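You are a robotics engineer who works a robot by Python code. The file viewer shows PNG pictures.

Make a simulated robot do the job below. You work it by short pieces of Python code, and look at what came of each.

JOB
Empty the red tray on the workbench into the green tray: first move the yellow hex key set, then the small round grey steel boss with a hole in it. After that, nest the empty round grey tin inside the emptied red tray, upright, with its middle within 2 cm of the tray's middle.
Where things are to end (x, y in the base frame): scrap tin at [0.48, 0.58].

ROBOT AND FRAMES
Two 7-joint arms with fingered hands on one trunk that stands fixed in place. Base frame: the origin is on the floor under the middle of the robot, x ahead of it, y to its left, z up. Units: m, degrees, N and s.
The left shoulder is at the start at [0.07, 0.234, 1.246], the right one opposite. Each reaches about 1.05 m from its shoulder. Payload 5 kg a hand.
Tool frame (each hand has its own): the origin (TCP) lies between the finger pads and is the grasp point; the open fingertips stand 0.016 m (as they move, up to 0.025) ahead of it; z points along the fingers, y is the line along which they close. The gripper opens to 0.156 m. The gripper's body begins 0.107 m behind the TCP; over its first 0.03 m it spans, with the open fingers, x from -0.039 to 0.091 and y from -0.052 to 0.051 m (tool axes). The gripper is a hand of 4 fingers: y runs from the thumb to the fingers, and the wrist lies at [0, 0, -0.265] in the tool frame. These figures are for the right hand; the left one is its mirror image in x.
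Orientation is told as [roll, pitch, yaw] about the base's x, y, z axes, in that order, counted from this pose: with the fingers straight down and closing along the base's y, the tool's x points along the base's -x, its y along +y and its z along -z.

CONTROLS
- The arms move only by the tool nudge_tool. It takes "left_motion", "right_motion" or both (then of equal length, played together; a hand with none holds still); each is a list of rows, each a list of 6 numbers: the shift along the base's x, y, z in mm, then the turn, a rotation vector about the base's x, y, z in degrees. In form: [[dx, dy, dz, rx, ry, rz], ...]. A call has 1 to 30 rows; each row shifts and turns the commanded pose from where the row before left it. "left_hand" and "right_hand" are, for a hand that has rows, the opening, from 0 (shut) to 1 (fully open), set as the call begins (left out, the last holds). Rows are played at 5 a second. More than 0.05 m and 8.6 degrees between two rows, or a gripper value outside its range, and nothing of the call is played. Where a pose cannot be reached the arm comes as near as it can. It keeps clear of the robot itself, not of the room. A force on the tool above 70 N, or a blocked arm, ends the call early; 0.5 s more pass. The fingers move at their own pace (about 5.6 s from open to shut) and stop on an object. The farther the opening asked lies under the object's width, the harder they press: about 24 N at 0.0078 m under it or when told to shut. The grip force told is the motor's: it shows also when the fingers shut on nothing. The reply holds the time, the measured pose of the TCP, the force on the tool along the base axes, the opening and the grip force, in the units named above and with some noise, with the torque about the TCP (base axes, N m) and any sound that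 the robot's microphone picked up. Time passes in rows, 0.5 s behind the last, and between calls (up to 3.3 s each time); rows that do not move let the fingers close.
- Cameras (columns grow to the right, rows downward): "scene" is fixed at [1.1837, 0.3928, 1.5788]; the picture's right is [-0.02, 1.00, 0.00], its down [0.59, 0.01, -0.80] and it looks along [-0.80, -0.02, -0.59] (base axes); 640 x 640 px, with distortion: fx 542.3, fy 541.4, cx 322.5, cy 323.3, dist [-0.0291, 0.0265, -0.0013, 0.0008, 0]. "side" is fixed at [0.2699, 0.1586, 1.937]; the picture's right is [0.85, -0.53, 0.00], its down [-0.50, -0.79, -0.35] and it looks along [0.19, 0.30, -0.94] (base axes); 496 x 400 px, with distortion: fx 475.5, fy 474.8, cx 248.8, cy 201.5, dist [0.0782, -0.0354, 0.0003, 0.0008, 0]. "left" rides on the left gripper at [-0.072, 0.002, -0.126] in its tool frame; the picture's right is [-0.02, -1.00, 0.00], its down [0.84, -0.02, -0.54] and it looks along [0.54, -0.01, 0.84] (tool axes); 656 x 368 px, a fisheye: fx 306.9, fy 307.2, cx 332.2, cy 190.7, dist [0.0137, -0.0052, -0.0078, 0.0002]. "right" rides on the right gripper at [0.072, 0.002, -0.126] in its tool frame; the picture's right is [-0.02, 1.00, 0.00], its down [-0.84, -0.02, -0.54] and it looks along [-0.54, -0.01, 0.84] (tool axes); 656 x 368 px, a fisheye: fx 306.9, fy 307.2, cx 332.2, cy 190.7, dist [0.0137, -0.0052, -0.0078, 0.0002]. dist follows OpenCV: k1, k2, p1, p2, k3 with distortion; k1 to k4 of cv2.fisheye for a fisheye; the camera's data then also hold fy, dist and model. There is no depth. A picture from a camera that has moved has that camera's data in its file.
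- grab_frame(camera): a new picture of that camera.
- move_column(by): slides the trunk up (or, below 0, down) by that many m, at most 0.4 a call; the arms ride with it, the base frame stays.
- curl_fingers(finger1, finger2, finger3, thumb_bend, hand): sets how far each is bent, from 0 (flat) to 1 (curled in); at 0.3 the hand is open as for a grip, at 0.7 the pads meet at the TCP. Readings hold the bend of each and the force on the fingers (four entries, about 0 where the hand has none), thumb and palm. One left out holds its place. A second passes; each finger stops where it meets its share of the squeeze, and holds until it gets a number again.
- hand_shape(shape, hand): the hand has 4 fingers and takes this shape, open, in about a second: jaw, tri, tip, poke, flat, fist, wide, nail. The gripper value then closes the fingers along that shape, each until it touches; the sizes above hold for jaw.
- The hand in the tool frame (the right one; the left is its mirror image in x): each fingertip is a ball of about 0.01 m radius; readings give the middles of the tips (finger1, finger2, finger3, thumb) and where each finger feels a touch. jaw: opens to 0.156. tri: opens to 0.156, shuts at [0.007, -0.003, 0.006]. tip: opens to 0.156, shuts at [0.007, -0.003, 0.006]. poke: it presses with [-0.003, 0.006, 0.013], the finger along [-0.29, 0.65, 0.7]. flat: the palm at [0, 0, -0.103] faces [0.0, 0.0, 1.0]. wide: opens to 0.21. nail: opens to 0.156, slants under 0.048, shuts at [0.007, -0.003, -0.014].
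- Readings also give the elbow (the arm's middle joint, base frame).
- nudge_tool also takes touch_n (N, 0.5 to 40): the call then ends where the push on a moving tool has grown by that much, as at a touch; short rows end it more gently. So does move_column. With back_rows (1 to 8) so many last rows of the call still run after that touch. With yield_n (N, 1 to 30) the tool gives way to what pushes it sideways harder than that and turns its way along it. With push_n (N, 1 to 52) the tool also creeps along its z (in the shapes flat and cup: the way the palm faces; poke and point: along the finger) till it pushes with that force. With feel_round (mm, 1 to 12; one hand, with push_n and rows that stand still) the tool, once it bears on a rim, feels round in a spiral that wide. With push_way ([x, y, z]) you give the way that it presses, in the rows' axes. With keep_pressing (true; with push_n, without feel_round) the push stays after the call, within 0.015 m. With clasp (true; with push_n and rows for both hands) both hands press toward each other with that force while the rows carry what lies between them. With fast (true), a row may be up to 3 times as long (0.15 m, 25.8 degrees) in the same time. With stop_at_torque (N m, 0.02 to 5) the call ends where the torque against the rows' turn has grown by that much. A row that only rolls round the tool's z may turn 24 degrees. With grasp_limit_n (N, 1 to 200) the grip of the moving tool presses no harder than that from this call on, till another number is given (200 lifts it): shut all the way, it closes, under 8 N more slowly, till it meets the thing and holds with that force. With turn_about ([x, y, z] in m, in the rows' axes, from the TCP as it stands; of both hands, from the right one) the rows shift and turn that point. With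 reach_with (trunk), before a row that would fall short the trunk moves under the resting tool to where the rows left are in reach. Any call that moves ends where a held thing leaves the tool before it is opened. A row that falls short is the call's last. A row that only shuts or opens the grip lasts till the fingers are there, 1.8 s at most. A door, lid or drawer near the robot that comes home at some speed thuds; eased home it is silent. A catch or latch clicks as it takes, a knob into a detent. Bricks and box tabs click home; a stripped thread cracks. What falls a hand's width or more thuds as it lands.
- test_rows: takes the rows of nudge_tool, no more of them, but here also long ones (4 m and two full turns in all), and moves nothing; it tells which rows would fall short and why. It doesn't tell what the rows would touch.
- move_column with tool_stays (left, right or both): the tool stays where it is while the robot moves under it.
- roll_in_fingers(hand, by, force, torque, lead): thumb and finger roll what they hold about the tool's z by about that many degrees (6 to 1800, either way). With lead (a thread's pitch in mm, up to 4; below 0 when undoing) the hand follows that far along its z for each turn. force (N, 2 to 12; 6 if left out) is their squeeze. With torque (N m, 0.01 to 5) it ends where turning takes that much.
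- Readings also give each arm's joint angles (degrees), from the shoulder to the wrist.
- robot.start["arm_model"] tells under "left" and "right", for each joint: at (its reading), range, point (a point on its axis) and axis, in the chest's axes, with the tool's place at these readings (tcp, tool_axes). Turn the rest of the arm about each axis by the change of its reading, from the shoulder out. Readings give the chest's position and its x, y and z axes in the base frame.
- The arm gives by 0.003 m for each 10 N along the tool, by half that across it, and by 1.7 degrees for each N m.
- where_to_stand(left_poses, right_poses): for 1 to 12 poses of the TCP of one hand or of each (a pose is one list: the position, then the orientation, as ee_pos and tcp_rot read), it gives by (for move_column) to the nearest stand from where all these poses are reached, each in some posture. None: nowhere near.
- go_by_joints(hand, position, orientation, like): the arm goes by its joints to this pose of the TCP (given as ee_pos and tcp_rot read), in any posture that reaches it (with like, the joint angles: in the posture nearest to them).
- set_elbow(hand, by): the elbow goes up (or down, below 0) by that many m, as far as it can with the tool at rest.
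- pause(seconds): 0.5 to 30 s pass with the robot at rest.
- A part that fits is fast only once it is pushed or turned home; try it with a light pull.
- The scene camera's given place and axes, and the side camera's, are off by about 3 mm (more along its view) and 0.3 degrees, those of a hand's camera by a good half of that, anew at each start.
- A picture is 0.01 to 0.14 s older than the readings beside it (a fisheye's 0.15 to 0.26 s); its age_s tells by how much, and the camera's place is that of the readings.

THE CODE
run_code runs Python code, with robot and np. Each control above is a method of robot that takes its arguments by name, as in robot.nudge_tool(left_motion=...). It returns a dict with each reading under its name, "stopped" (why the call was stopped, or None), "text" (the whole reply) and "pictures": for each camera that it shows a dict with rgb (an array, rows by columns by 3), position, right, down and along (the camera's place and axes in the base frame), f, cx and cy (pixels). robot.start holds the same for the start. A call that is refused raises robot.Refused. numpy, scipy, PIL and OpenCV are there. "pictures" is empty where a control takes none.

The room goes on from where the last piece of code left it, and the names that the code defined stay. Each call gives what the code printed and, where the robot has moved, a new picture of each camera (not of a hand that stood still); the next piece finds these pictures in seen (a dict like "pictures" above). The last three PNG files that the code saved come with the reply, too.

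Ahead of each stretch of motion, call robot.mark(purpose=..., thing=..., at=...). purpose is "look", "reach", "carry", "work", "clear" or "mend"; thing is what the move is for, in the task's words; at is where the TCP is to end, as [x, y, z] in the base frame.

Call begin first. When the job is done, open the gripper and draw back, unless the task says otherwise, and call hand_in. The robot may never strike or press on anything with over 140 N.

Request:
begin()

```text
The code runs in /workdir/runs/start0.
clock: 0.0
left_ee_pos: [0.4912, 0.5539, 1.2307]
left_tcp_rot: [0.0, 0.0, 0.1]
left_wrist_force: [-0.5, 0.2, -0.3]
left_torque: [0.01, -0.01, -0.01]
left_opening: 0.1562
left_gripper_force: 0.2
left_shape: jaw
left_bend: [0.3, 0.3, 0.3, 0.3]
left_finger forces: [0.0, 0.0, 0.1, 0.1, 0.1, 0.0]
left_fingertips: [[-0.0219, 0.088, 0.0064], [0.0223, 0.0881, 0.0057], [0.0222, -0.0877, 0.0061], [-0.0212, -0.0884, 0.0066]]
left_joint angles: [9.0, 112.4, 2.6, 84.1, -68.7, 103.6, -94.6]
left_elbow: [0.0814, 0.5557, 1.3847]
right_ee_pos: [0.5307, 0.0636, 1.2277]
right_tcp_rot: [0.0, -0.1, 0.1]
right_wrist_force: [0.0, 0.0, 0.2]
right_torque: [-0.01, 0.01, -0.01]
right_opening: 0.1558
right_gripper_force: 0.1
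right_shape: jaw
right_bend: [0.3, 0.3, 0.3, 0.3]
right_finger forces: [0.0, 0.0, 0.0, 0.1, 0.1, 0.1]
right_fingertips: [[0.0217, 0.0866, 0.006], [-0.022, 0.0861, 0.0057], [-0.0213, -0.0871, 0.0054], [0.022, -0.087, 0.0065]]
right_joint angles: [97.7, 17.4, -65.1, 99.6, 102.8, -115.2, -3.3]
right_elbow: [0.4118, -0.3119, 1.3058]
trunk travel left (down, up): [-0.632, 0.308]
chest position: [-0.0003, -0.0005, 1.245]
chest axes: [[1.0, 0.0004, -0.0001], [-0.0004, 1.0, -0.0002], [0.0001, 0.0002, 1.0]]
at 0 s; pictures: scene, right, left, side
```

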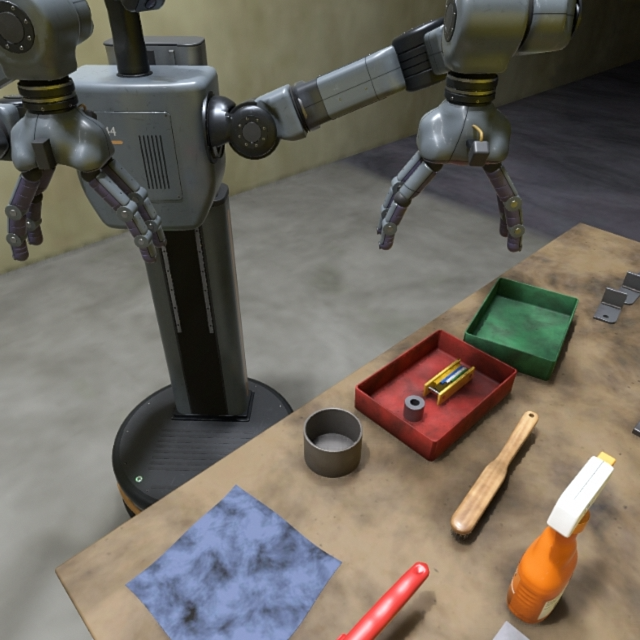

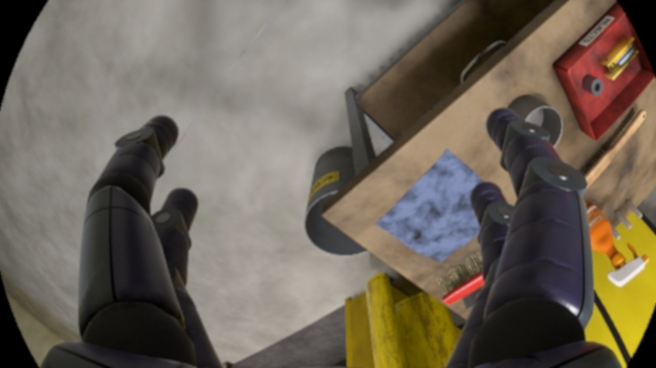

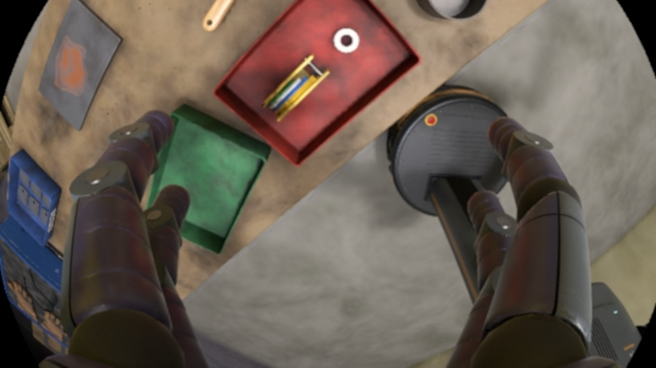

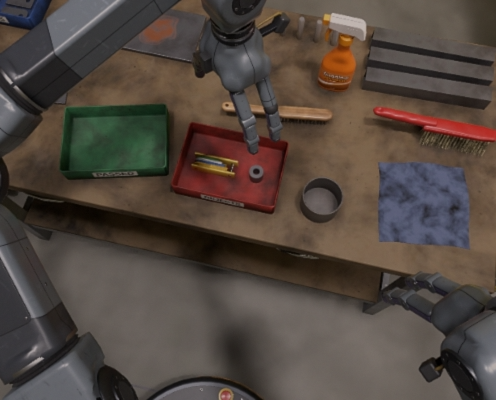

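```python
import cv2, numpy as np
from PIL import Image
S=robot.start
print(S.keys())
P=S['pictures']
for k,v in P.items():
    print(k,{a:(b if a!='rgb' else b.shape) for a,b in v.items()})
print(S['arm_model'])
def crop(p,box,s,name):
    im=Image.fromarray(np.asarray(p['rgb']).astype(np.uint8)).crop(box)
    im=im.resize((im.width*s,im.height*s),Image.BICUBIC); im.save(name); return im
crop(P['scene'],(290,260,600,500),4,'a.png')
crop(P['side'],(50,90,360,240),4,'b.png')
crop(P['left'],(130,0,500,270),3,'c.png')
```

```text
dict_keys(['stopped', 'text', 'clock', 'left_ee_pos', 'left_tcp_rot', 'left_wrist_force', 'left_torque', 'left_opening', 'left_gripper_force', 'left_shape', 'left_bend', 'left_finger forces', 'left_fingertips', 'left_joint angles', 'left_elbow', 'right_ee_pos', 'right_tcp_rot', 'right_wrist_force', 'right_torque', 'right_opening', 'right_gripper_force', 'right_shape', 'right_bend', 'right_finger forces', 'right_fingertips', 'right_joint angles', 'right_elbow', 'trunk travel left (down, up)', 'chest position', 'chest axes', 'pictures', 'arm_model'])
scene {'position': array([1.1837, 0.3928, 1.5788]), 'right': array([-0.0246,  0.9997,  0.    ]), 'down': array([ 0.5936,  0.0146, -0.8046]), 'along': array([-0.8044, -0.0198, -0.5938]), 'f': 542.3, 'cx': 322.5, 'cy': 323.3, 'fy': 541.4, 'dist': array([-0.0291,  0.0265, -0.0013,  0.0008,  0.    ]), 'model': 'radial', 'age_s': 0.11, 'rgb': (640, 640, 3)}
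right {'position': array([0.4576, 0.0654, 1.3535]), 'right': array([2.390e-02, 9.997e-01, 1.000e-04]), 'down': array([ 0.8379, -0.0201,  0.5454]), 'along': array([ 0.5453, -0.0129, -0.8382]), 'f': 306.9, 'cx': 332.2, 'cy': 190.7, 'fy': 307.2, 'dist': array([ 0.0137, -0.0052, -0.0078,  0.0002]), 'model': 'fisheye', 'age_s': 0.153, 'rgb': (368, 656, 3)}
left {'position': array([0.5646, 0.5578, 1.357 ]), 'right': array([ 0.0257, -0.9997,  0.    ]), 'down': array([-0.8378, -0.0215,  0.5456]), 'along': array([-0.5454, -0.0141, -0.838 ]), 'f': 306.9, 'cx': 332.2, 'cy': 190.7, 'fy': 307.2, 'dist': array([ 0.0137, -0.0052, -0.0078,  0.0002]), 'model': 'fisheye', 'age_s': 0.25, 'rgb': (368, 656, 3)}
side {'position': array([0.2699, 0.1586, 1.937 ]), 'right': array([ 0.8485, -0.5292,  0.    ]), 'down': array([-0.4954, -0.7944, -0.3515]), 'along': array([ 0.186 ,  0.2983, -0.9362]), 'f': 475.5, 'cx': 248.8, 'cy': 201.5, 'fy': 474.8, 'dist': array([ 0.0782, -0.0354,  0.0003,  0.0008,  0.    ]), 'model': 'radial', 'age_s': 0.073, 'rgb': (400, 496, 3)}
{'left': {'at': [8.97, 112.37, 2.57, 84.07, -68.67, 103.57, -94.61], 'range': [[-66.0, 170.0], [-23.0, 147.0], [-147.0, 147.0], [2.0, 144.0], [-164.0, 164.0], [-115.0, 115.0], [-172.0, 172.0]], 'point': [[0.0698, 0.1567, 0.0001], [0.0698, 0.2333, 0.0001], [0.0636, 0.3308, 0.0398], [0.0811, 0.5577, 0.1388], [0.2069, 0.5985, 0.1821], [0.4908, 0.5535, 0.2496], [0.4908, 0.5535, 0.1946]], 'axis': [[0.0, -1.0, -0.0002], [0.9877, 0.0, 0.1561], [0.0594, -0.9247, -0.3761], [0.1885, 0.3804, -0.9054], [-0.9689, -0.0785, -0.2347], [-0.0808, 0.9967, 0.0002], [0.0, -0.0002, 1.0]], 'slides': [False, False, False, False, False, False, False], 'tcp': [0.4908, 0.5535, -0.015], 'tool_axes': [[-1.0, -0.0004, 0.0], [-0.0004, 1.0, 0.0002], [0.0, 0.0002, -1.0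]]}, 'right': {'at': [97.69, 17.39, -65.13, 99.62, 102.79, -115.17, -3.27], 'range': [[-66.0, 170.0], [-23.0, 147.0], [-147.0, 147.0], [2.0, 144.0], [-164.0, 164.0], [-115.0, 115.0], [-172.0, 172.0]], 'point': [[0.0698, -0.1573, 0.0001], [0.0698, -0.2339, 0.0], [0.1695, -0.2654, 0.0135], [0.4091, -0.3105, 0.0598], [0.4478, -0.1932, 0.124], [0.5303, 0.0625, 0.2464], [0.5304, 0.0625, 0.1914]], 'axis': [[0.0, -1.0, -0.0002], [0.134, 0.0002, -0.991], [0.9457, -0.2989, 0.1278], [-0.2461, -0.4016, 0.8821], [0.0514, 0.9034, 0.4256], [0.9983, -0.0575, 0.0015], [0.0015, 0.0003, -1.0]], 'slides': [False, False, False, False, False, False, False], 'tcp': [0.5307, 0.0626, -0.0182], 'tool_axes': [[-1.0, 0.0004, -0.0015], [0.0004, 1.0, 0.0003], [0.0015, 0.0003, -1.0]]}}
at 0 s; pictures: a.png, b.png, c.png
```

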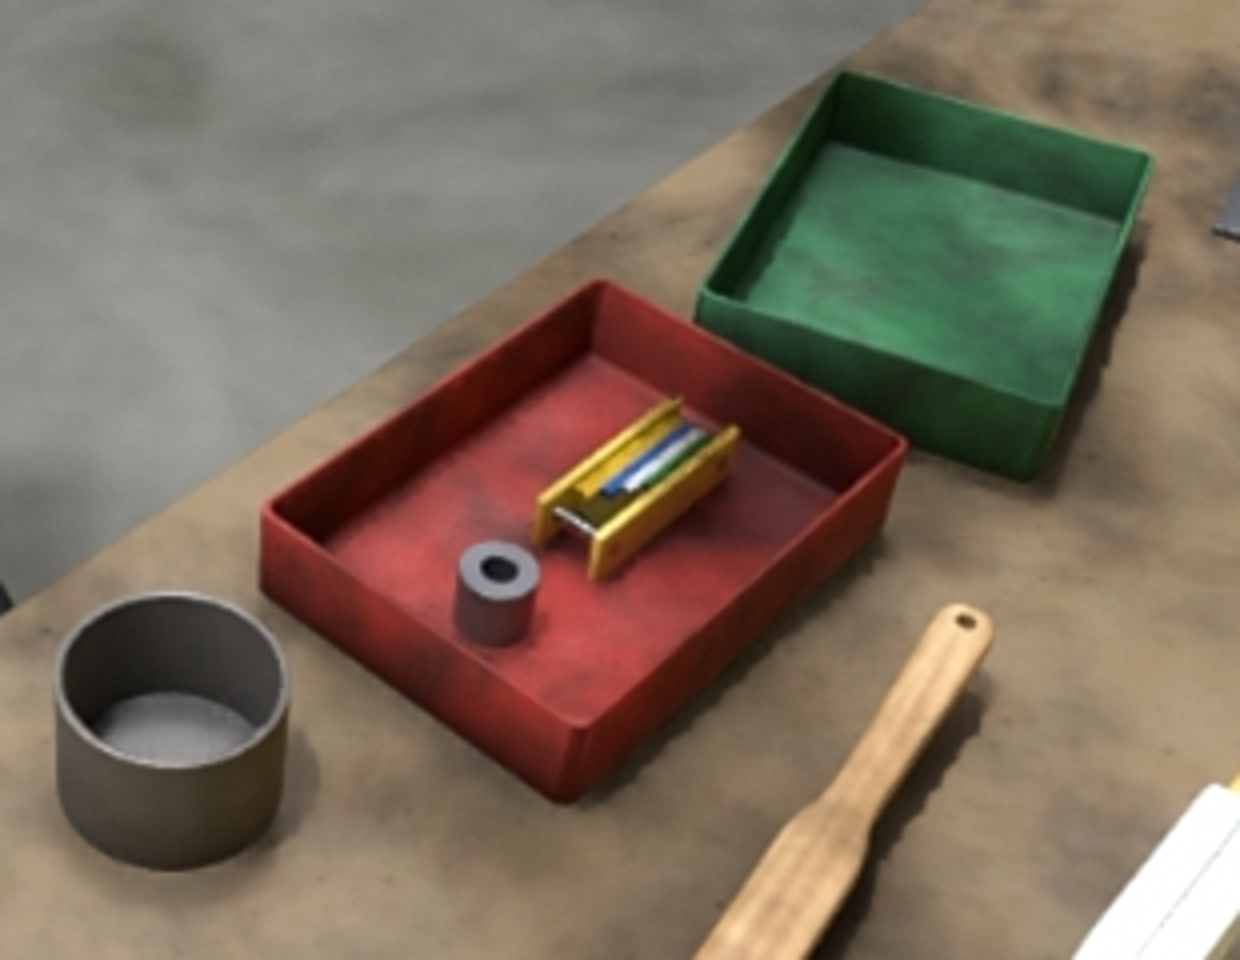

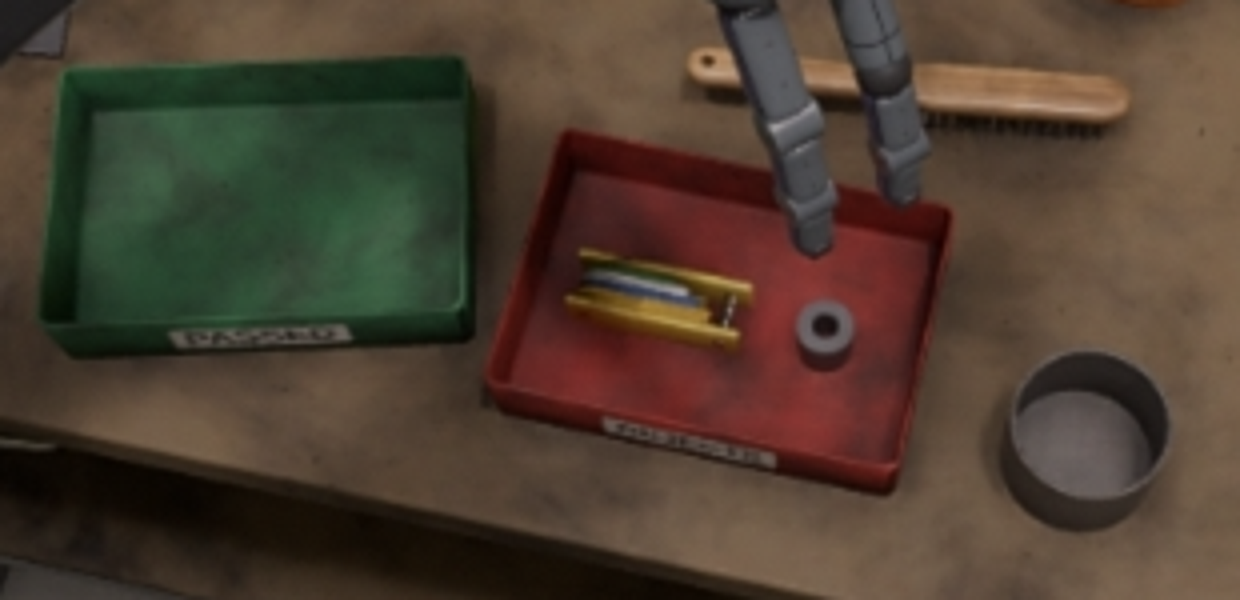

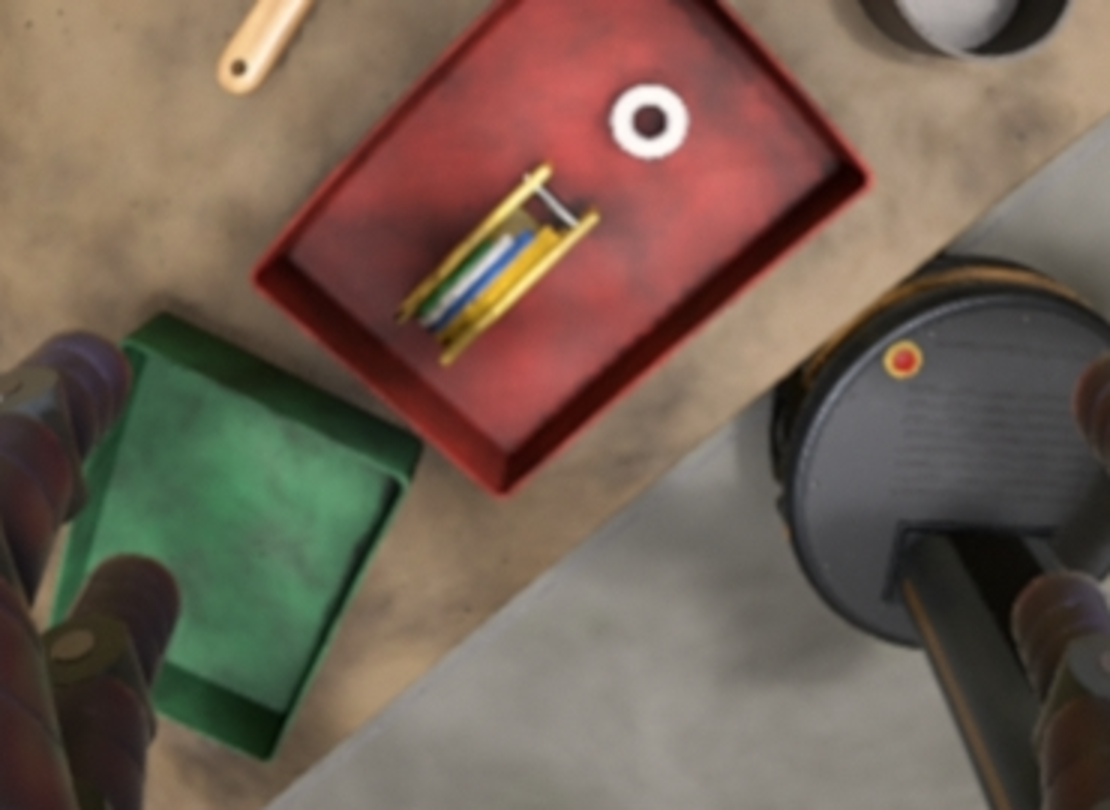

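```python
def K(p): return np.array([[p['f'],0,p['cx']],[0,p['fy'],p['cy']],[0,0,1.]])
def Rm(p): return np.array([p['right'],p['down'],p['along']])
def ray(p,uv):
    a=np.array(uv,float).reshape(1,1,2)
    if p['model']=='fisheye': n=cv2.fisheye.undistortPoints(a,K(p),np.array(p['dist'],float)).ravel()
    else: n=cv2.undistortPoints(a,K(p),np.array(p['dist'],float)).ravel()
    d=Rm(p).T@np.array([n[0],n[1],1.]); return np.array(p['position']),d/np.linalg.norm(d)
def proj(p,X):
    X=np.atleast_2d(np.array(X,float)); c=(X-p['position'])@Rm(p).T
    if p['model']=='fisheye': u=cv2.fisheye.projectPoints(c.reshape(-1,1,3),np.zeros(3),np.zeros(3),K(p),np.array(p['dist'],float))[0]
    else: u=cv2.projectPoints(c,np.zeros(3),np.zeros(3),K(p),np.array(p['dist'],float))[0]
    return u.reshape(-1,2)
def tri(obs):
    A=np.zeros((3,3));b=np.zeros(3)
    for p,uv in obs:
        o,d=ray(p,uv);M=np.eye(3)-np.outer(d,d);A+=M;b+=M@o
    X=np.linalg.solve(A,b)
    return X,[np.round(proj(p,X)[0]-uv,1) for p,uv in obs]
def onz(p,uv,z):
    o,d=ray(p,uv);return o+d*(z-o[2])/d[2]
def un(box,s): return lambda u,v:np.array([box[0]+(u+.5)/s-.5,box[1]+(v+.5)/s-.5])
A_=un((290,260),4);B_=un((50,90),4);C_=un((130,0),3)
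pts={
'red_c1(near robot,+y)':[(600,281),(487,381),(503,493)],
'red_c2(far,+y)':[(906,440),(565,130),(252,277)],
'red_c3(far,-y)':[(578,728),(953,208),None],
'red_c4(near,-y)':[(263,508),(896,472),(872,180)],
'gr_1':[(699,293),(468,308),(409,482)],
'gr_2':[(1062,405),(464,57),(128,345)],
'gr_3':[(1152,155),(62,70),None],
'gr_4':[(838,71),(40,324),(270,760)],
'boss_top':[(499,567),(825,324),(649,121)],
'key_a':[(541,499),(738,335),(597,213)],
'key_b':[(597,536),(752,288),(549,166)],
'key_c':[(738,427),(581,252),(399,319)],
'key_d':[(679,398),(567,298),(445,362)],
'tin_top':[(173,680),(1090,424),None],
'brushhole':[(965,621),(708,61),(239,68)],
'redfloor1':[(590,350),None,(507,452)],
'redfloor2':[(838,490),(577,170),(288,256)],
'redbottom3':[(567,803),None,None],
'redbottom4':[(263,588),(890,493),None],
}
T={}
for k,v in pts.items():
    obs=[(P[c],f(*uv)) for c,f,uv in zip(['scene','side','left'],[A_,B_,C_],v) if uv]
    if len(obs)>1:
        X,e=tri(obs);T[k]=X;print(k,np.round(X,4),e)
```

```text
red_c1(near robot,+y) [0.3407 0.6024 0.9431] [array([1.5, 0.7]), array([ 0.1, -0.3]), array([2.1, 1.1])]
red_c2(far,+y) [0.4579 0.7189 0.9466] [array([1.6, 0.4]), array([ 0.1, -0.8]), array([2.8, 1.1])]
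red_c3(far,-y) [0.6236 0.5511 0.9448] [array([ 1.4, -0.4]), array([0.5, 0.7])]
red_c4(near,-y) [0.507  0.4342 0.9438] [array([1.3, 1.2]), array([ 0.1, -0.4]), array([2.1, 1.8])]
gr_1 [0.3516 0.6479 0.9468] [array([ 1.7, -0.1]), array([-0.9, -0.6]), array([ 3.3, -0.8])]
gr_2 [0.4296 0.7946 0.9458] [array([ 0.4, -0.3]), array([-0.5, -0.5]), array([ 1.4, -0.8])]
gr_3 [0.2235 0.9079 0.9453] [array([ 0.4, -0.2]), array([0.2, 0.3])]
gr_4 [0.1442 0.7645 0.9456] [array([1.8, 0. ]), array([ 0. , -0.3]), array([2.2, 0.4])]
boss_top [0.5253 0.5351 0.9305] [array([2.3, 0.7]), array([ 0.5, -0.1]), array([2.4, 1.7])]
key_a [0.4801 0.5578 0.9273] [array([1.6, 0.9]), array([ 0.5, -0.4]), array([2. , 2.1])]
key_b [0.5025 0.5795 0.9272] [array([1.9, 0.8]), array([ 0.3, -0.5]), array([2.5, 1.9])]
key_c [0.4287 0.6535 0.927 ] [array([1.1, 0.6]), array([-0. , -0.6]), array([2.1, 1.1])]
key_d [0.4064 0.6315 0.9259] [array([1.6, 0.3]), array([-0.1, -0.2]), array([2.1, 0.5])]
tin_top [0.6108 0.3962 0.9532] [array([ 1.1, -0.3]), array([0.5, 0.5])]
brushhole [0.5571 0.72   0.9365] [array([2.1, 0.1]), array([ 0.2, -0.7]), array([3.2, 1.1])]
redfloor1 [0.3467 0.6027 0.9056] [array([2.2, 0.4]), array([2.6, 0.6])]
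redfloor2 [0.4576 0.7041 0.9173] [array([ 6.7, -0.1]), array([1.4, 0. ]), array([6.5, 2.7])]
redbottom4 [0.507  0.4352 0.8995] [array([ 0.9, -0.3]), array([0.4, 0.5])]
at 0 s; pictures: none, as the robot has not moved
```

```python
from scipy.optimize import least_squares
from scipy.spatial.transform import Rotation as Rot
def avg(cam,n=6):
    fr=[robot.grab_frame(camera=cam)['pictures'][cam] for i in range(n)]
    p=dict(fr[-1]); p['rgb']=np.mean([f['rgb'] for f in fr],0)
    for k in ['position','right','down','along']: p[k]=np.mean([f[k] for f in fr],0)
    return p
P0={c:avg(c) for c in ['scene','side','left','right']}
print(P0['left']['position'],P0['left']['along'])
def adj(p,x):
    q=dict(p);R=Rot.from_rotvec(np.radians(x[3:6])).as_matrix()
    q['position']=p['position']+x[:3]
    for k in ['right','down','along']: q[k]=R@p[k]
    return q
R0=np.diag([-1.,1,-1])
def toolR(rpy): return Rot.from_euler('xyz',rpy,degrees=True).as_matrix()@R0
def tips(r,h='left'): return np.array(r[h+'_ee_pos'])+np.array(r[h+'_fingertips'])@toolR(r[h+'_tcp_rot']).T
def view(p,box,s,name,pts=None,lines=None,balls=None):
    im=np.array(crop(p,box,s,name))
    f=lambda u:((u-np.array(box[:2])+.5)*s-.5)
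    if pts is not None:
        for u in f(proj(p,pts)): cv2.circle(im,tuple(int(round(a)) for a in u),2,(0,255,255),-1)
    for L in lines or []:
        cv2.polylines(im,[np.round(f(proj(p,L))*16).astype(np.int32)],False,(0,255,255),1,cv2.LINE_AA,4)
    if balls is not None:
        for b in balls:
            d=b-p['position'];d/=np.linalg.norm(d);a=np.cross(d,[0.1,0.2,1]);a/=np.linalg.norm(a);c=np.cross(d,a)
            t=np.linspace(0,2*np.pi,30);L=b+0.01*(np.outer(np.cos(t),a)+np.outer(np.sin(t),c))
            cv2.polylines(im,[np.round(f(proj(p,L))*16).astype(np.int32)],False,(0,255,0),1,cv2.LINE_AA,4)
    Image.fromarray(im).save(name);return im
view(P0['scene'],(360,180,540,270),6,'a.png',balls=tips(S))
view(P0['scene'],(0,180,180,280),6,'b.png',balls=tips(S,'right'))
view(P0['left'],(0,0,656,368),2,'c.png',balls=tips(S));
```

```text
[0.5646 0.5578 1.357 ] [-0.5454 -0.0141 -0.838 ]
at 0 s; pictures: a.png, b.png, c.png
```

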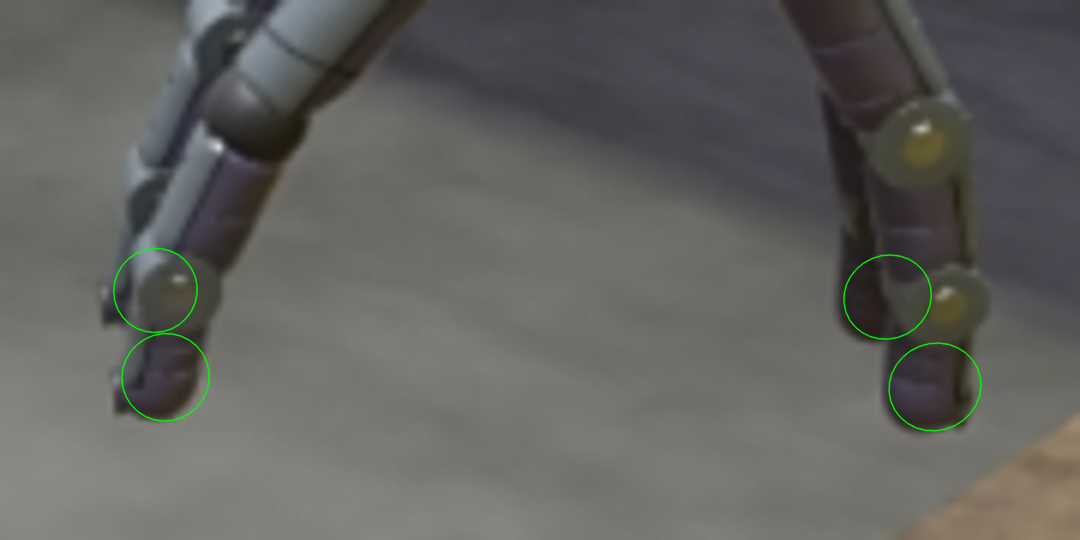

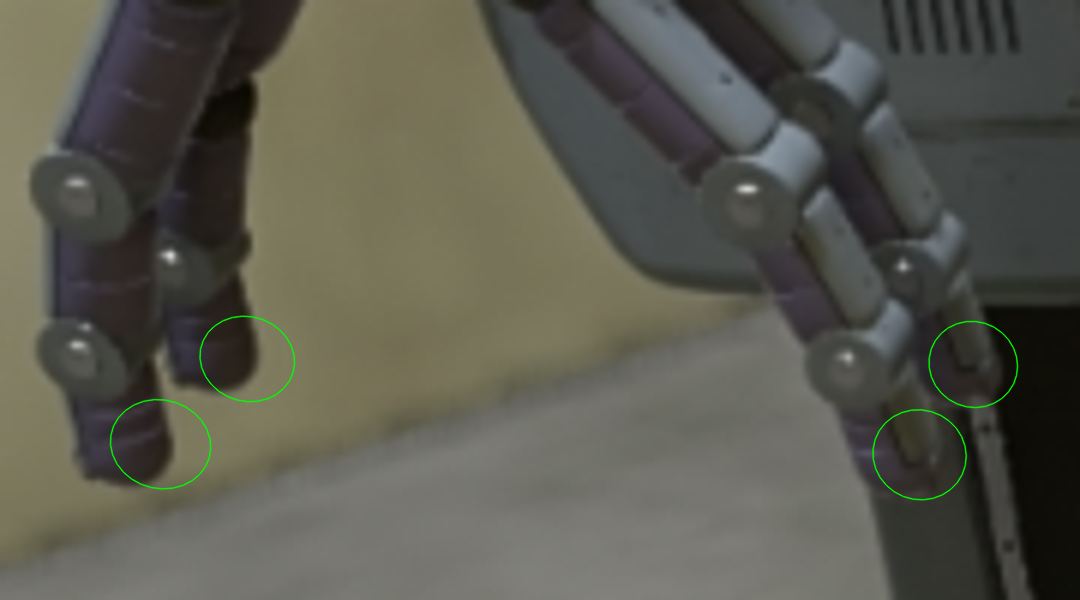

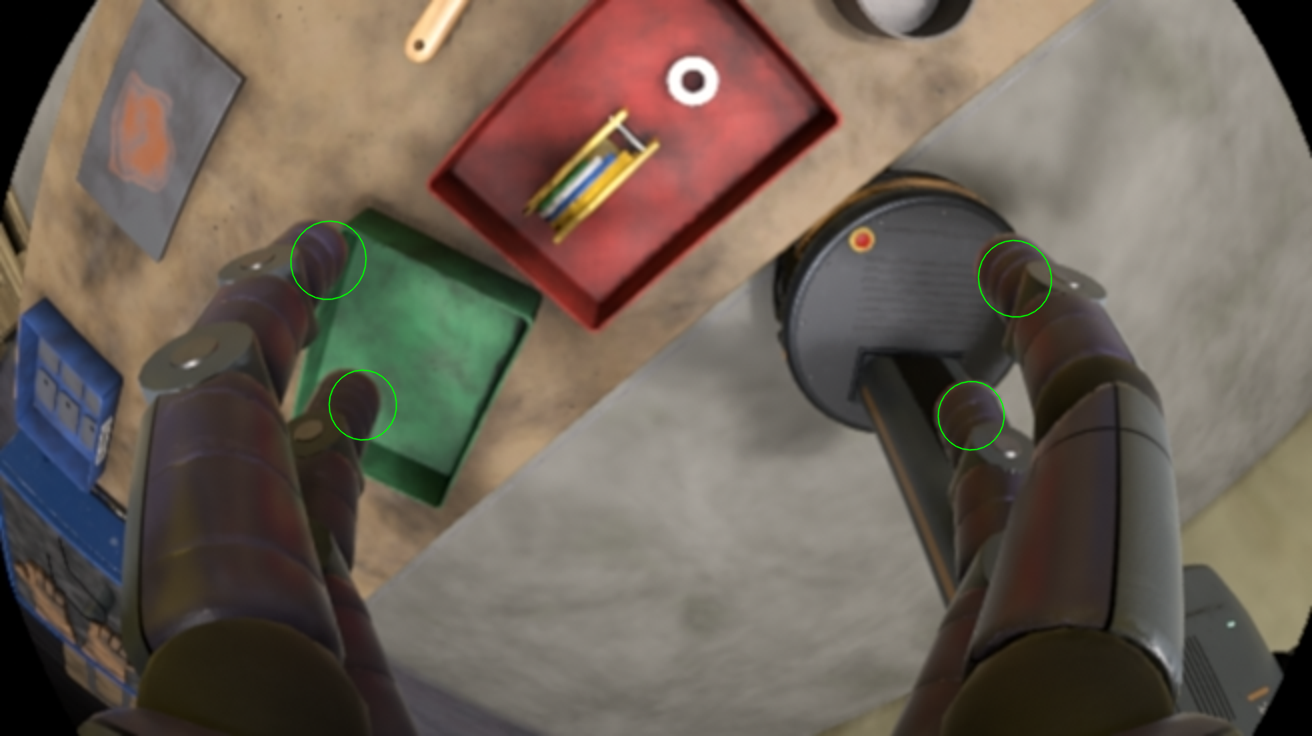

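```python
cams=['scene','side','left']
names=[k for k in T if k not in('redfloor2','tin_top')]
OB={k:[(c,f(*uv)) for c,f,uv in zip(cams,[A_,B_,C_],pts[k]) if uv] for k in names}
Lc=tips(S).mean(0);Rc=tips(S,'right').mean(0)
known=[('scene',Lc,proj(P0['scene'],Lc)[0]+[-1,0],1.0),('scene',Rc,proj(P0['scene'],Rc)[0]+[-3.7,-0.8],1.5),('left',Lc,proj(P0['left'],Lc)[0]+[-5,-1.5],1.5)]
def res(x):
    Q={c:adj(P0[c],x[6*i:6*i+6]) for i,c in enumerate(cams)};r=[]
    for i,c in enumerate(cams):
        s=0.55 if c=='left' else 1
        r+=list(x[6*i:6*i+3]/(0.003*s))+list(x[6*i+3:6*i+6]/(0.3*s))
    for j,k in enumerate(names):
        X=x[18+3*j:21+3*j]
        for c,uv in OB[k]: r+=list((proj(Q[c],X)[0]-uv)/0.6)
    for c,X,uv,s in known: r+=list((proj(Q[c],X)[0]-uv)/s)
    return np.array(r)
x0=np.r_[np.zeros(18),np.concatenate([T[k] for k in names])]
sol=least_squares(res,x0,x_scale=np.r_[np.tile([.003]*3+[.3]*3,3),np.ones(3*len(names))*.003])
print(np.round(sol.x[:18].reshape(3,6),4),sol.cost)
CAL={c:sol.x[6*i:6*i+6] for i,c in enumerate(cams)}
Q={c:adj(P0[c],CAL[c]) for c in cams}
T2={k:sol.x[18+3*j:21+3*j] for j,k in enumerate(names)}
for k in T2: print(k,np.round(T2[k],4))
print('tin',tri([(Q['scene'],A_(173,680)),(Q['side'],B_(1090,424))]))
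red=np.array([T2[k] for k in names[:4]]);gr=np.array([T2[k] for k in names[4:8]]);key=np.array([T2['key_'+k] for k in 'abcd'])
print(red.mean(0),gr.mean(0),key.mean(0))
for a in (red,gr,key):
    d=np.roll(a,-1,0)-a;print(np.round(np.linalg.norm(d,axis=1),4),np.round(np.degrees(np.arctan2(d[:,1],d[:,0])),1))
def circ(c,r,z):
    t=np.linspace(0,2*np.pi,50);return np.c_[c[0]+r*np.cos(t),c[1]+r*np.sin(t),np.full(50,z)]
tin=tri([(Q['scene'],A_(173,680)),(Q['side'],B_(1090,424))])[0];boss=T2['boss_top']
L=[circ(tin,.044,tin[2]),circ(tin,.044,.899),circ(boss,.016,boss[2]),circ(boss,.016,.903),np.r_[red,red[:1]],np.r_[gr,gr[:1]]]
view(Q['scene'],(290,330,530,490),5,'a.png',lines=L);view(Q['side'],(160,110,360,240),6,'b.png',lines=L)
print(robot.where_to_stand(left_poses=[[0.454,0.605,0.92,0,0,-45],[0.25,0.8,0.92,0,0,-29],[0.525,0.535,0.92,0,0,-45],[0.34,0.75,0.92,0,0,-29],[0.611,0.396,0.93,0,0,-45],[0.482,0.577,0.93,0,0,-45]])['text'])
print(robot.test_rows(left_motion=[[-37,52,-200,0,0,-45],[0,0,-110,0,0,0],[0,0,90,0,0,0],[-204,195,0,0,0,16],[0,0,-90,0,0,0],[0,0,90,0,0,0],[275,-265,0,0,0,-16],[0,0,-90,0,0,0],[0,0,90,0,0,0],[86,-139,0,0,0,0],[0,0,-80,0,0,0]])['text'])
```

```text
[[-2.000e-03  1.200e-03 -1.300e-03  2.641e-01 -2.800e-02 -7.800e-03]
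 [ 6.000e-04 -2.000e-04  2.000e-03  6.290e-02 -1.494e-01  6.730e-02]
 [-6.000e-04 -2.100e-03  1.000e-04 -1.289e-01  1.330e-02 -6.430e-02]] 21.365834743760534
red_c1(near robot,+y) [0.3433 0.6024 0.9466]
red_c2(far,+y) [0.4598 0.7186 0.9499]
red_c3(far,-y) [0.6263 0.5528 0.9482]
red_c4(near,-y) [0.5089 0.4355 0.948 ]
gr_1 [0.3531 0.6484 0.9499]
gr_2 [0.4303 0.7949 0.9475]
gr_3 [0.2257 0.9095 0.9481]
gr_4 [0.1464 0.7645 0.9478]
boss_top [0.5271 0.5354 0.9345]
key_a [0.4826 0.5579 0.9318]
key_b [0.5046 0.5796 0.9315]
key_c [0.4308 0.6532 0.9309]
key_d [0.4084 0.6314 0.9295]
brushhole [0.5585 0.7197 0.9398]
redfloor1 [0.3482 0.6031 0.908 ]
redbottom4 [0.5099 0.4379 0.9021]
tin (array([0.61354547, 0.39904322, 0.95604598]), [array([ 0.2, -0.1]), array([0.1, 0.1])])
[0.48456487 0.57733543 0.94819988] [0.28887895 0.77932134 0.94830688] [0.45658206 0.60552037 0.93091413]
[0.1645 0.235  0.166  0.2351] [  44.9  -44.9 -135.   134.8]
[0.1657 0.2345 0.1653 0.2371] [  62.2  150.7 -118.7  -29.3]
[0.0309 0.1042 0.0313 0.1045] [  44.6  135.  -135.9  -44.8]
by: 0.0
every row is in reach
left fingertips at the last pose, as now bent (base frame): [[0.689, 0.444, 0.925], [0.658, 0.475, 0.925], [0.533, 0.35, 0.925], [0.564, 0.319, 0.925]]
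at 0 s; pictures: scene, side, a.png, b.png
```

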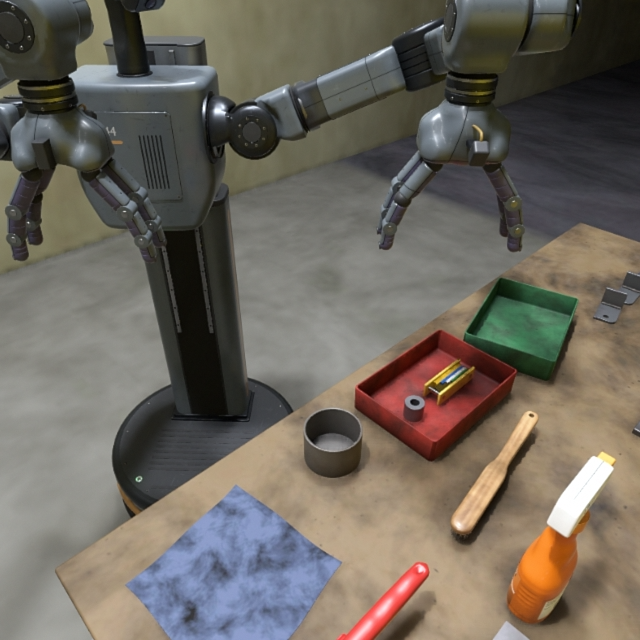

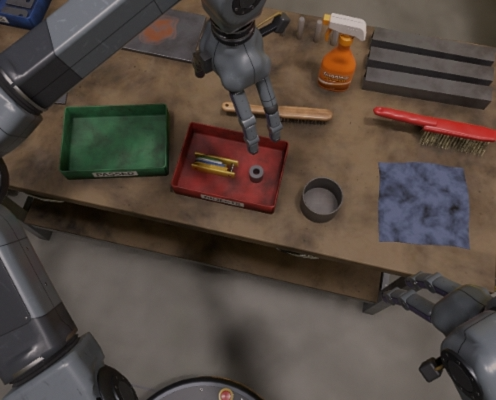

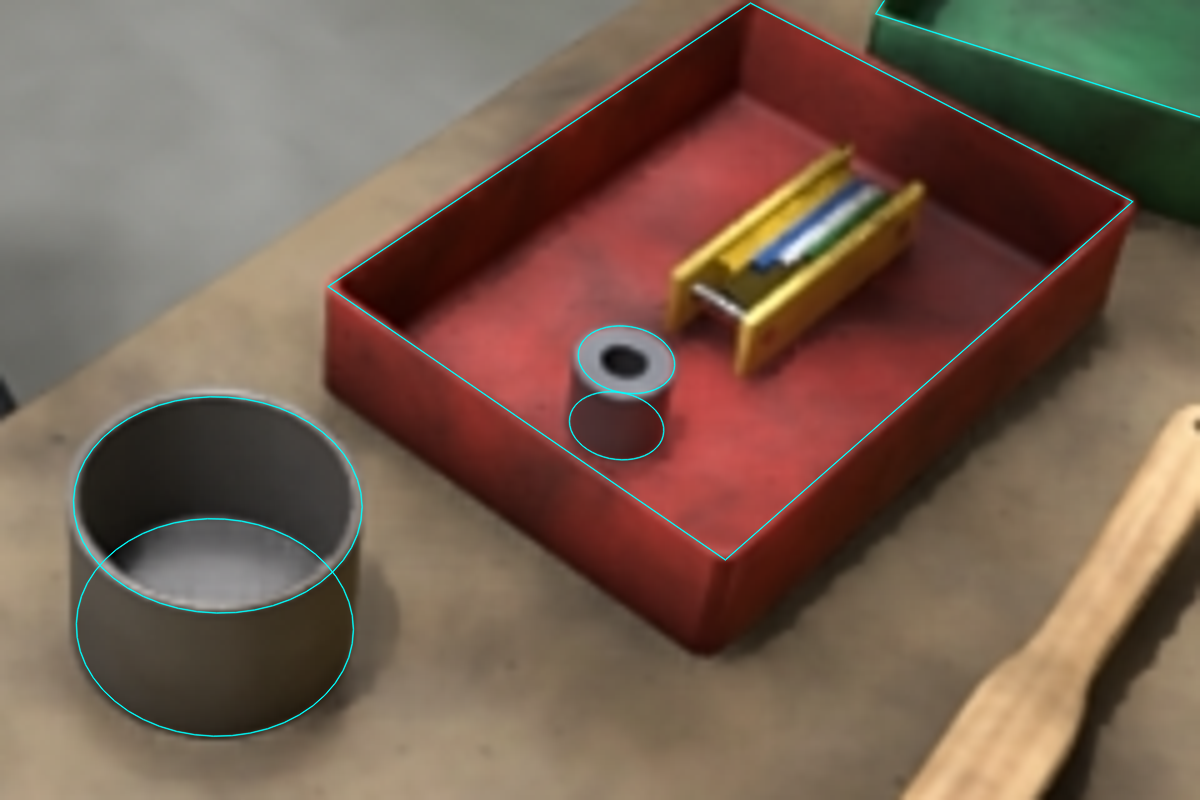

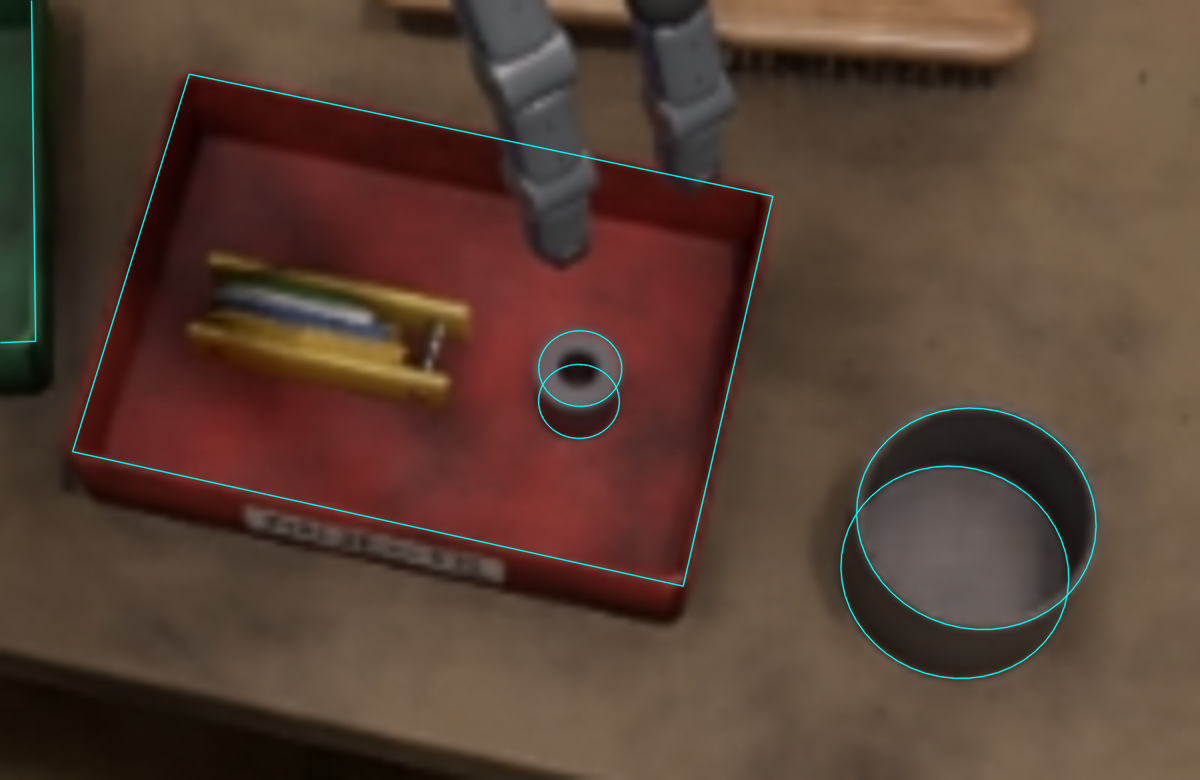

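```python
last=S; YAW=0.0
def show(r):
    print(r.get('stopped'),{k.replace('left_',''):r[k] for k in r if k.startswith('left_') or k=='clock'})
    t=r['text'].split('\n'); print([l for l in t if not l.startswith(('left_','right_','chest','trunk','clock'))])
def mkrows(wps,dyaw=0,n=None,v=0.16,rad=0.05,yaw_span=(0,1),start=None):
    W=[np.array(last['left_ee_pos'] if start is None else start,float)]+[np.array(w,float) for w in wps]
    pp=[W[0]]
    for i in range(1,len(W)-1):
        a,b,c=W[i-1],W[i],W[i+1];la=np.linalg.norm(b-a);lc=np.linalg.norm(c-b)
        r1=min(rad,la*(0.5 if i>1 else .9));r2=min(rad,lc*(0.5 if i<len(W)-2 else .9))
        p0=b+(a-b)/la*r1;p2=b+(c-b)/lc*r2
        for t in np.linspace(0,1,15): pp.append((1-t)**2*p0+2*t*(1-t)*b+t*t*p2)
    pp.append(W[-1]);pp=np.array(pp);s=np.r_[0,np.cumsum(np.linalg.norm(np.diff(pp,axis=0),axis=1))];Lt=s[-1]
    if n is None: n=int(min(30,max(4,np.ceil(Lt/(v*.2))+3,np.ceil(abs(dyaw)/(yaw_span[1]-yaw_span[0])/6.5)+3)))
    k=np.arange(n)+.5;w=np.minimum(1,np.minimum(k,n-k)/3.);w=np.sin(w*np.pi/2)**1.3;u=np.r_[0,np.cumsum(w)]/w.sum()
    X=np.array([np.interp(u*Lt,s,pp[:,i]) for i in range(3)]).T
    y=np.clip((u-yaw_span[0])/(yaw_span[1]-yaw_span[0]),0,1)*dyaw
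    return [[*map(float,d*1000),0.,0.,float(e)] for d,e in zip(np.diff(X,axis=0),np.diff(y))]
def go(wps,yaw=None,hand=None,n=None,v=0.16,rad=0.05,yaw_span=(0,1),still=0,**kw):
    global last,YAW
    dy=0 if yaw is None else yaw-YAW
    rows=mkrows(wps,dy,n,v,rad,yaw_span)+[[0]*6]*still
    if hand is not None: kw['left_hand']=hand
    last=robot.nudge_tool(left_motion=rows,**kw);YAW+=dy;show(last);return last
kc=key.mean(0)
robot.mark(purpose='reach',thing='yellow hex key set',at=[0.456,0.6055,0.926])
go([[0.456,0.6055,1.07],[0.456,0.6055,0.99]],yaw=-45,hand=0.42,n=13);
```

```text
None {'clock': 3.1, 'ee_pos': [0.4546, 0.606, 0.9905], 'tcp_rot': [0.0, -0.3, -44.9], 'wrist_force': [-0.2, 0.4, -0.2], 'torque': [-0.02, -0.02, -0.03], 'opening': 0.0652, 'gripper_force': 0.1, 'shape': 'jaw', 'bend': [0.53, 0.53, 0.53, 0.53], 'finger forces': [0.0, 0.0, 0.0, 0.0, 0.0, 0.0], 'fingertips': [[-0.0218, 0.0422, 0.0059], [0.0219, 0.0418, 0.0065], [0.0221, -0.0421, 0.0055], [-0.0217, -0.0422, 0.0058]], 'joint angles': [33.4, 108.7, -46.0, 94.3, -74.8, 77.9, -144.4], 'elbow': [0.0394, 0.5723, 1.335]}
["left joints allow a turn about the tool's z of: [20.0, -340.0]"]
at 3 s; pictures: scene, left, side
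```

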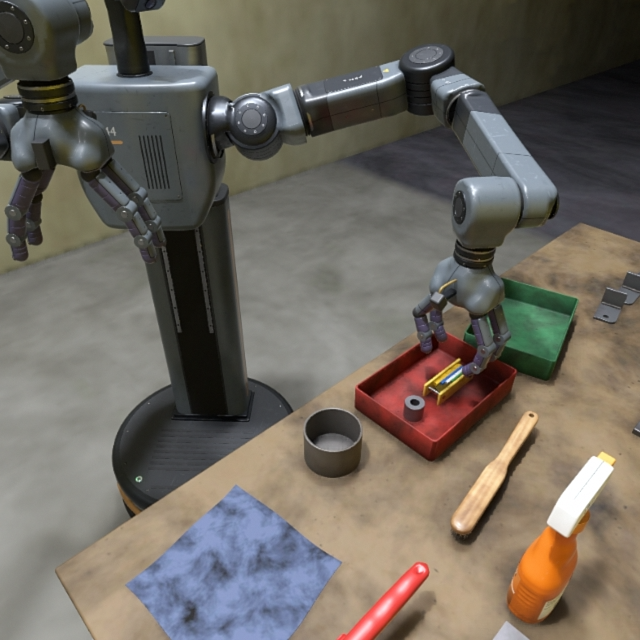

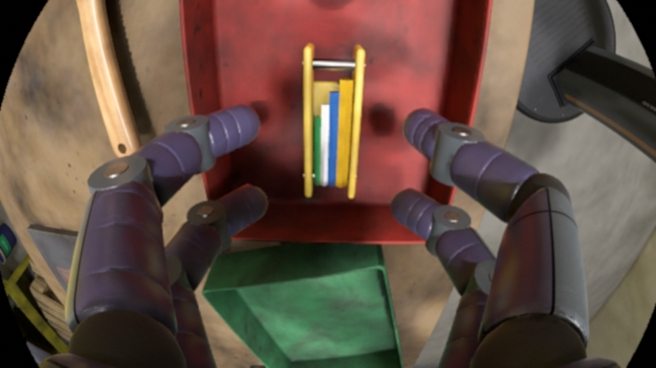

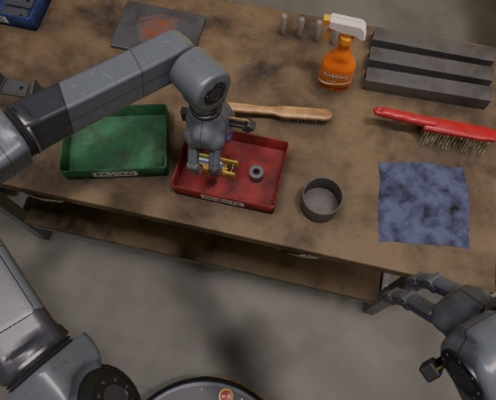

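```python
def adjL(p):
    x=CAL['left'];M=Rm(p).T@Rm(P0['left'])
    return adj(p,np.r_[M@x[:3],M@x[3:]])
def cal(c,p): return adjL(p) if c=='left' else adj(p,CAL[c])
P1={c:cal(c,avg(c,3)) for c in cams}
kb=key.copy();kb[:,2]=.904
view(P1['left'],(150,0,520,300),3,'a.png',lines=[np.r_[key,key[:1]],np.r_[kb,kb[:1]]],pts=np.r_[red[:2],gr],balls=tips(last))
view(P1['scene'],(340,250,540,470),5,'b.png',balls=tips(last));
```

```text
at 3 s; pictures: a.png, b.png
```

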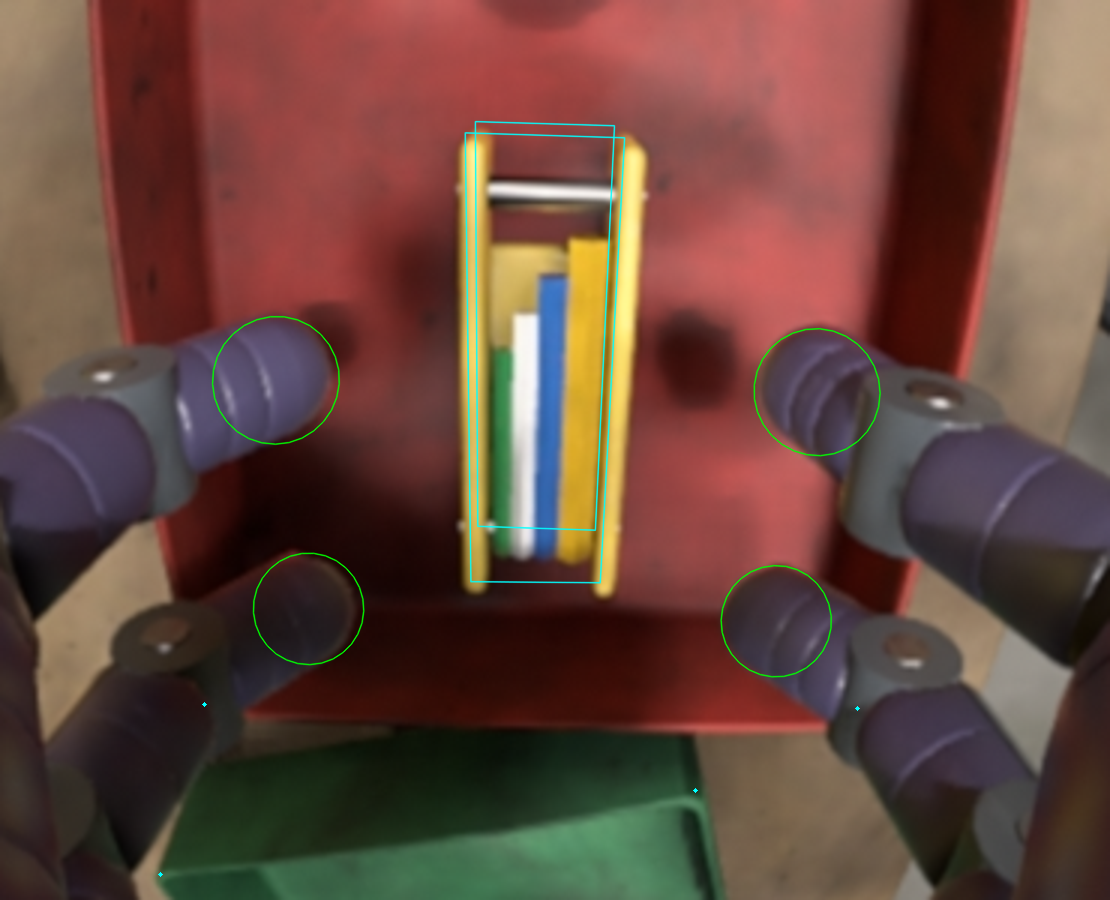

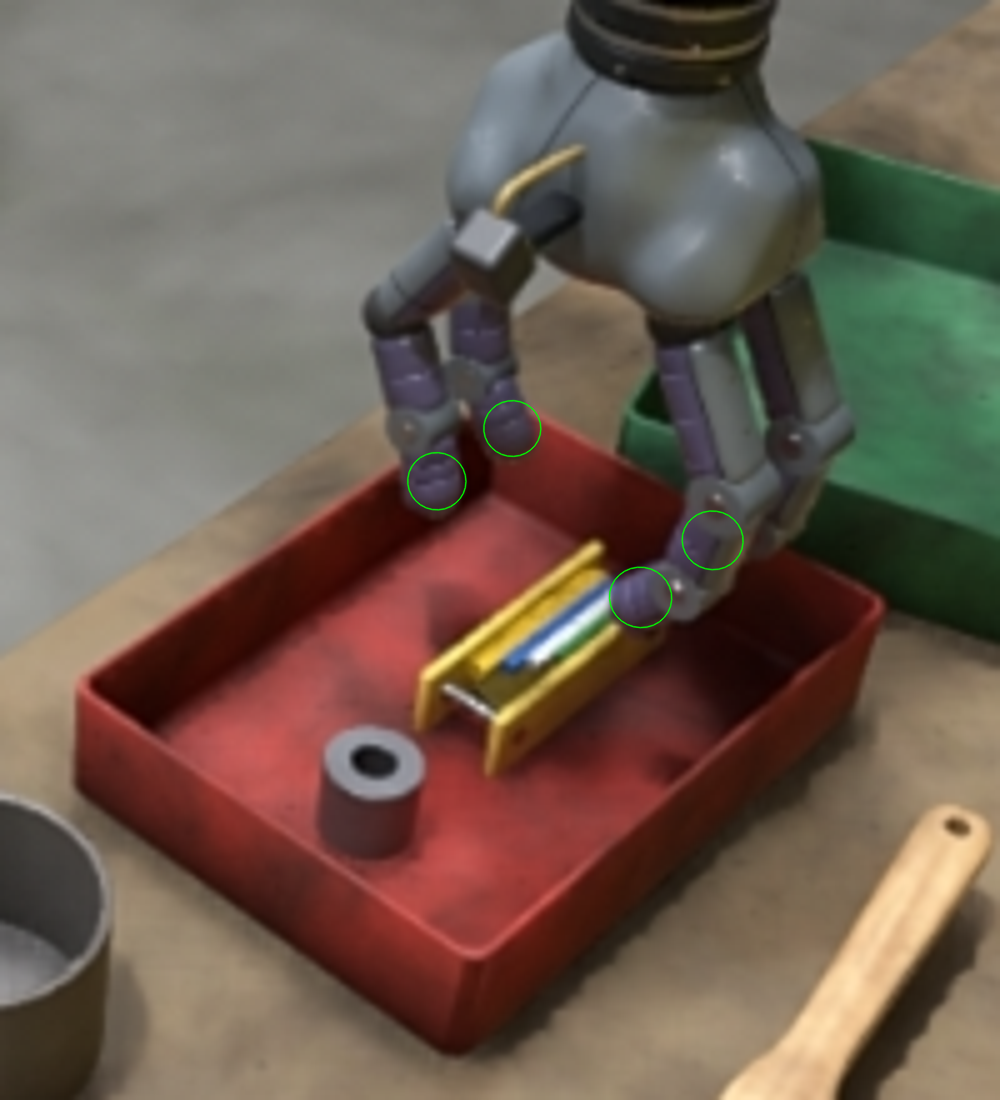

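```python
robot.mark(purpose='reach',thing='yellow hex key set',at=[0.454,0.606,0.923])
r=go([[0.454,0.606,0.923]],hand=0.35,n=6,touch_n=5)
if not r['stopped']:
    last=robot.nudge_tool(left_motion=[[0]*6]*3,left_hand=0,grasp_limit_n=15);show(last)
```

```text
None {'clock': 6.3, 'ee_pos': [0.4543, 0.6054, 0.9218], 'tcp_rot': [0.0, -0.3, -44.9], 'wrist_force': [-0.7, -0.3, 0.0], 'torque': [-0.04, -0.04, 0.01], 'opening': 0.0547, 'gripper_force': 0.0, 'shape': 'jaw', 'bend': [0.56, 0.56, 0.56, 0.56], 'finger forces': [0.1, 0.0, 0.0, 0.0, 0.0, 0.0], 'fingertips': [[-0.021, 0.0352, 0.0052], [0.0222, 0.036, 0.0056], [0.022, -0.0353, 0.0057], [-0.0212, -0.0367, 0.006]], 'joint angles': [30.8, 105.8, -50.5, 93.7, -76.8, 70.7, -143.9], 'elbow': [0.0493, 0.5763, 1.3165]}
["left joints allow a turn about the tool's z of: [20.0, -320.0]"]
None {'clock': 8.7, 'ee_pos': [0.4545, 0.605, 0.9217], 'tcp_rot': [0.1, -0.3, -44.8], 'wrist_force': [0.4, -1.3, 0.5], 'mean force': [-0.02, -0.16, 0.03], 'torque': [0.02, -0.01, 0.03], 'opening': 0.0319, 'gripper_force': 14.8, 'shape': 'jaw', 'bend': [0.62, 0.62, 0.63, 0.62], 'finger forces': [13.3, 12.6, 12.1, 0.0, 13.9, 0.0], 'fingertips': [[-0.0218, 0.0247, 0.0059], [0.0225, 0.0248, 0.0063], [0.0211, -0.0243, 0.006], [-0.0221, -0.024, 0.0059]], 'touch': [[-0.0216, 0.0189, 0.0069], [0.0223, 0.0183, 0.0059], [0.022, -0.0183, 0.0057], [-0.0223, -0.017, 0.0059]], 'joint angles': [30.8, 105.8, -50.5, 93.8, -76.8, 70.7, -143.8], 'elbow': [0.0493, 0.5763, 1.3165]}
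["left joints allow a turn about the tool's z of: [20.0, -320.0]"]
at 9 s; pictures: scene, left, side
```

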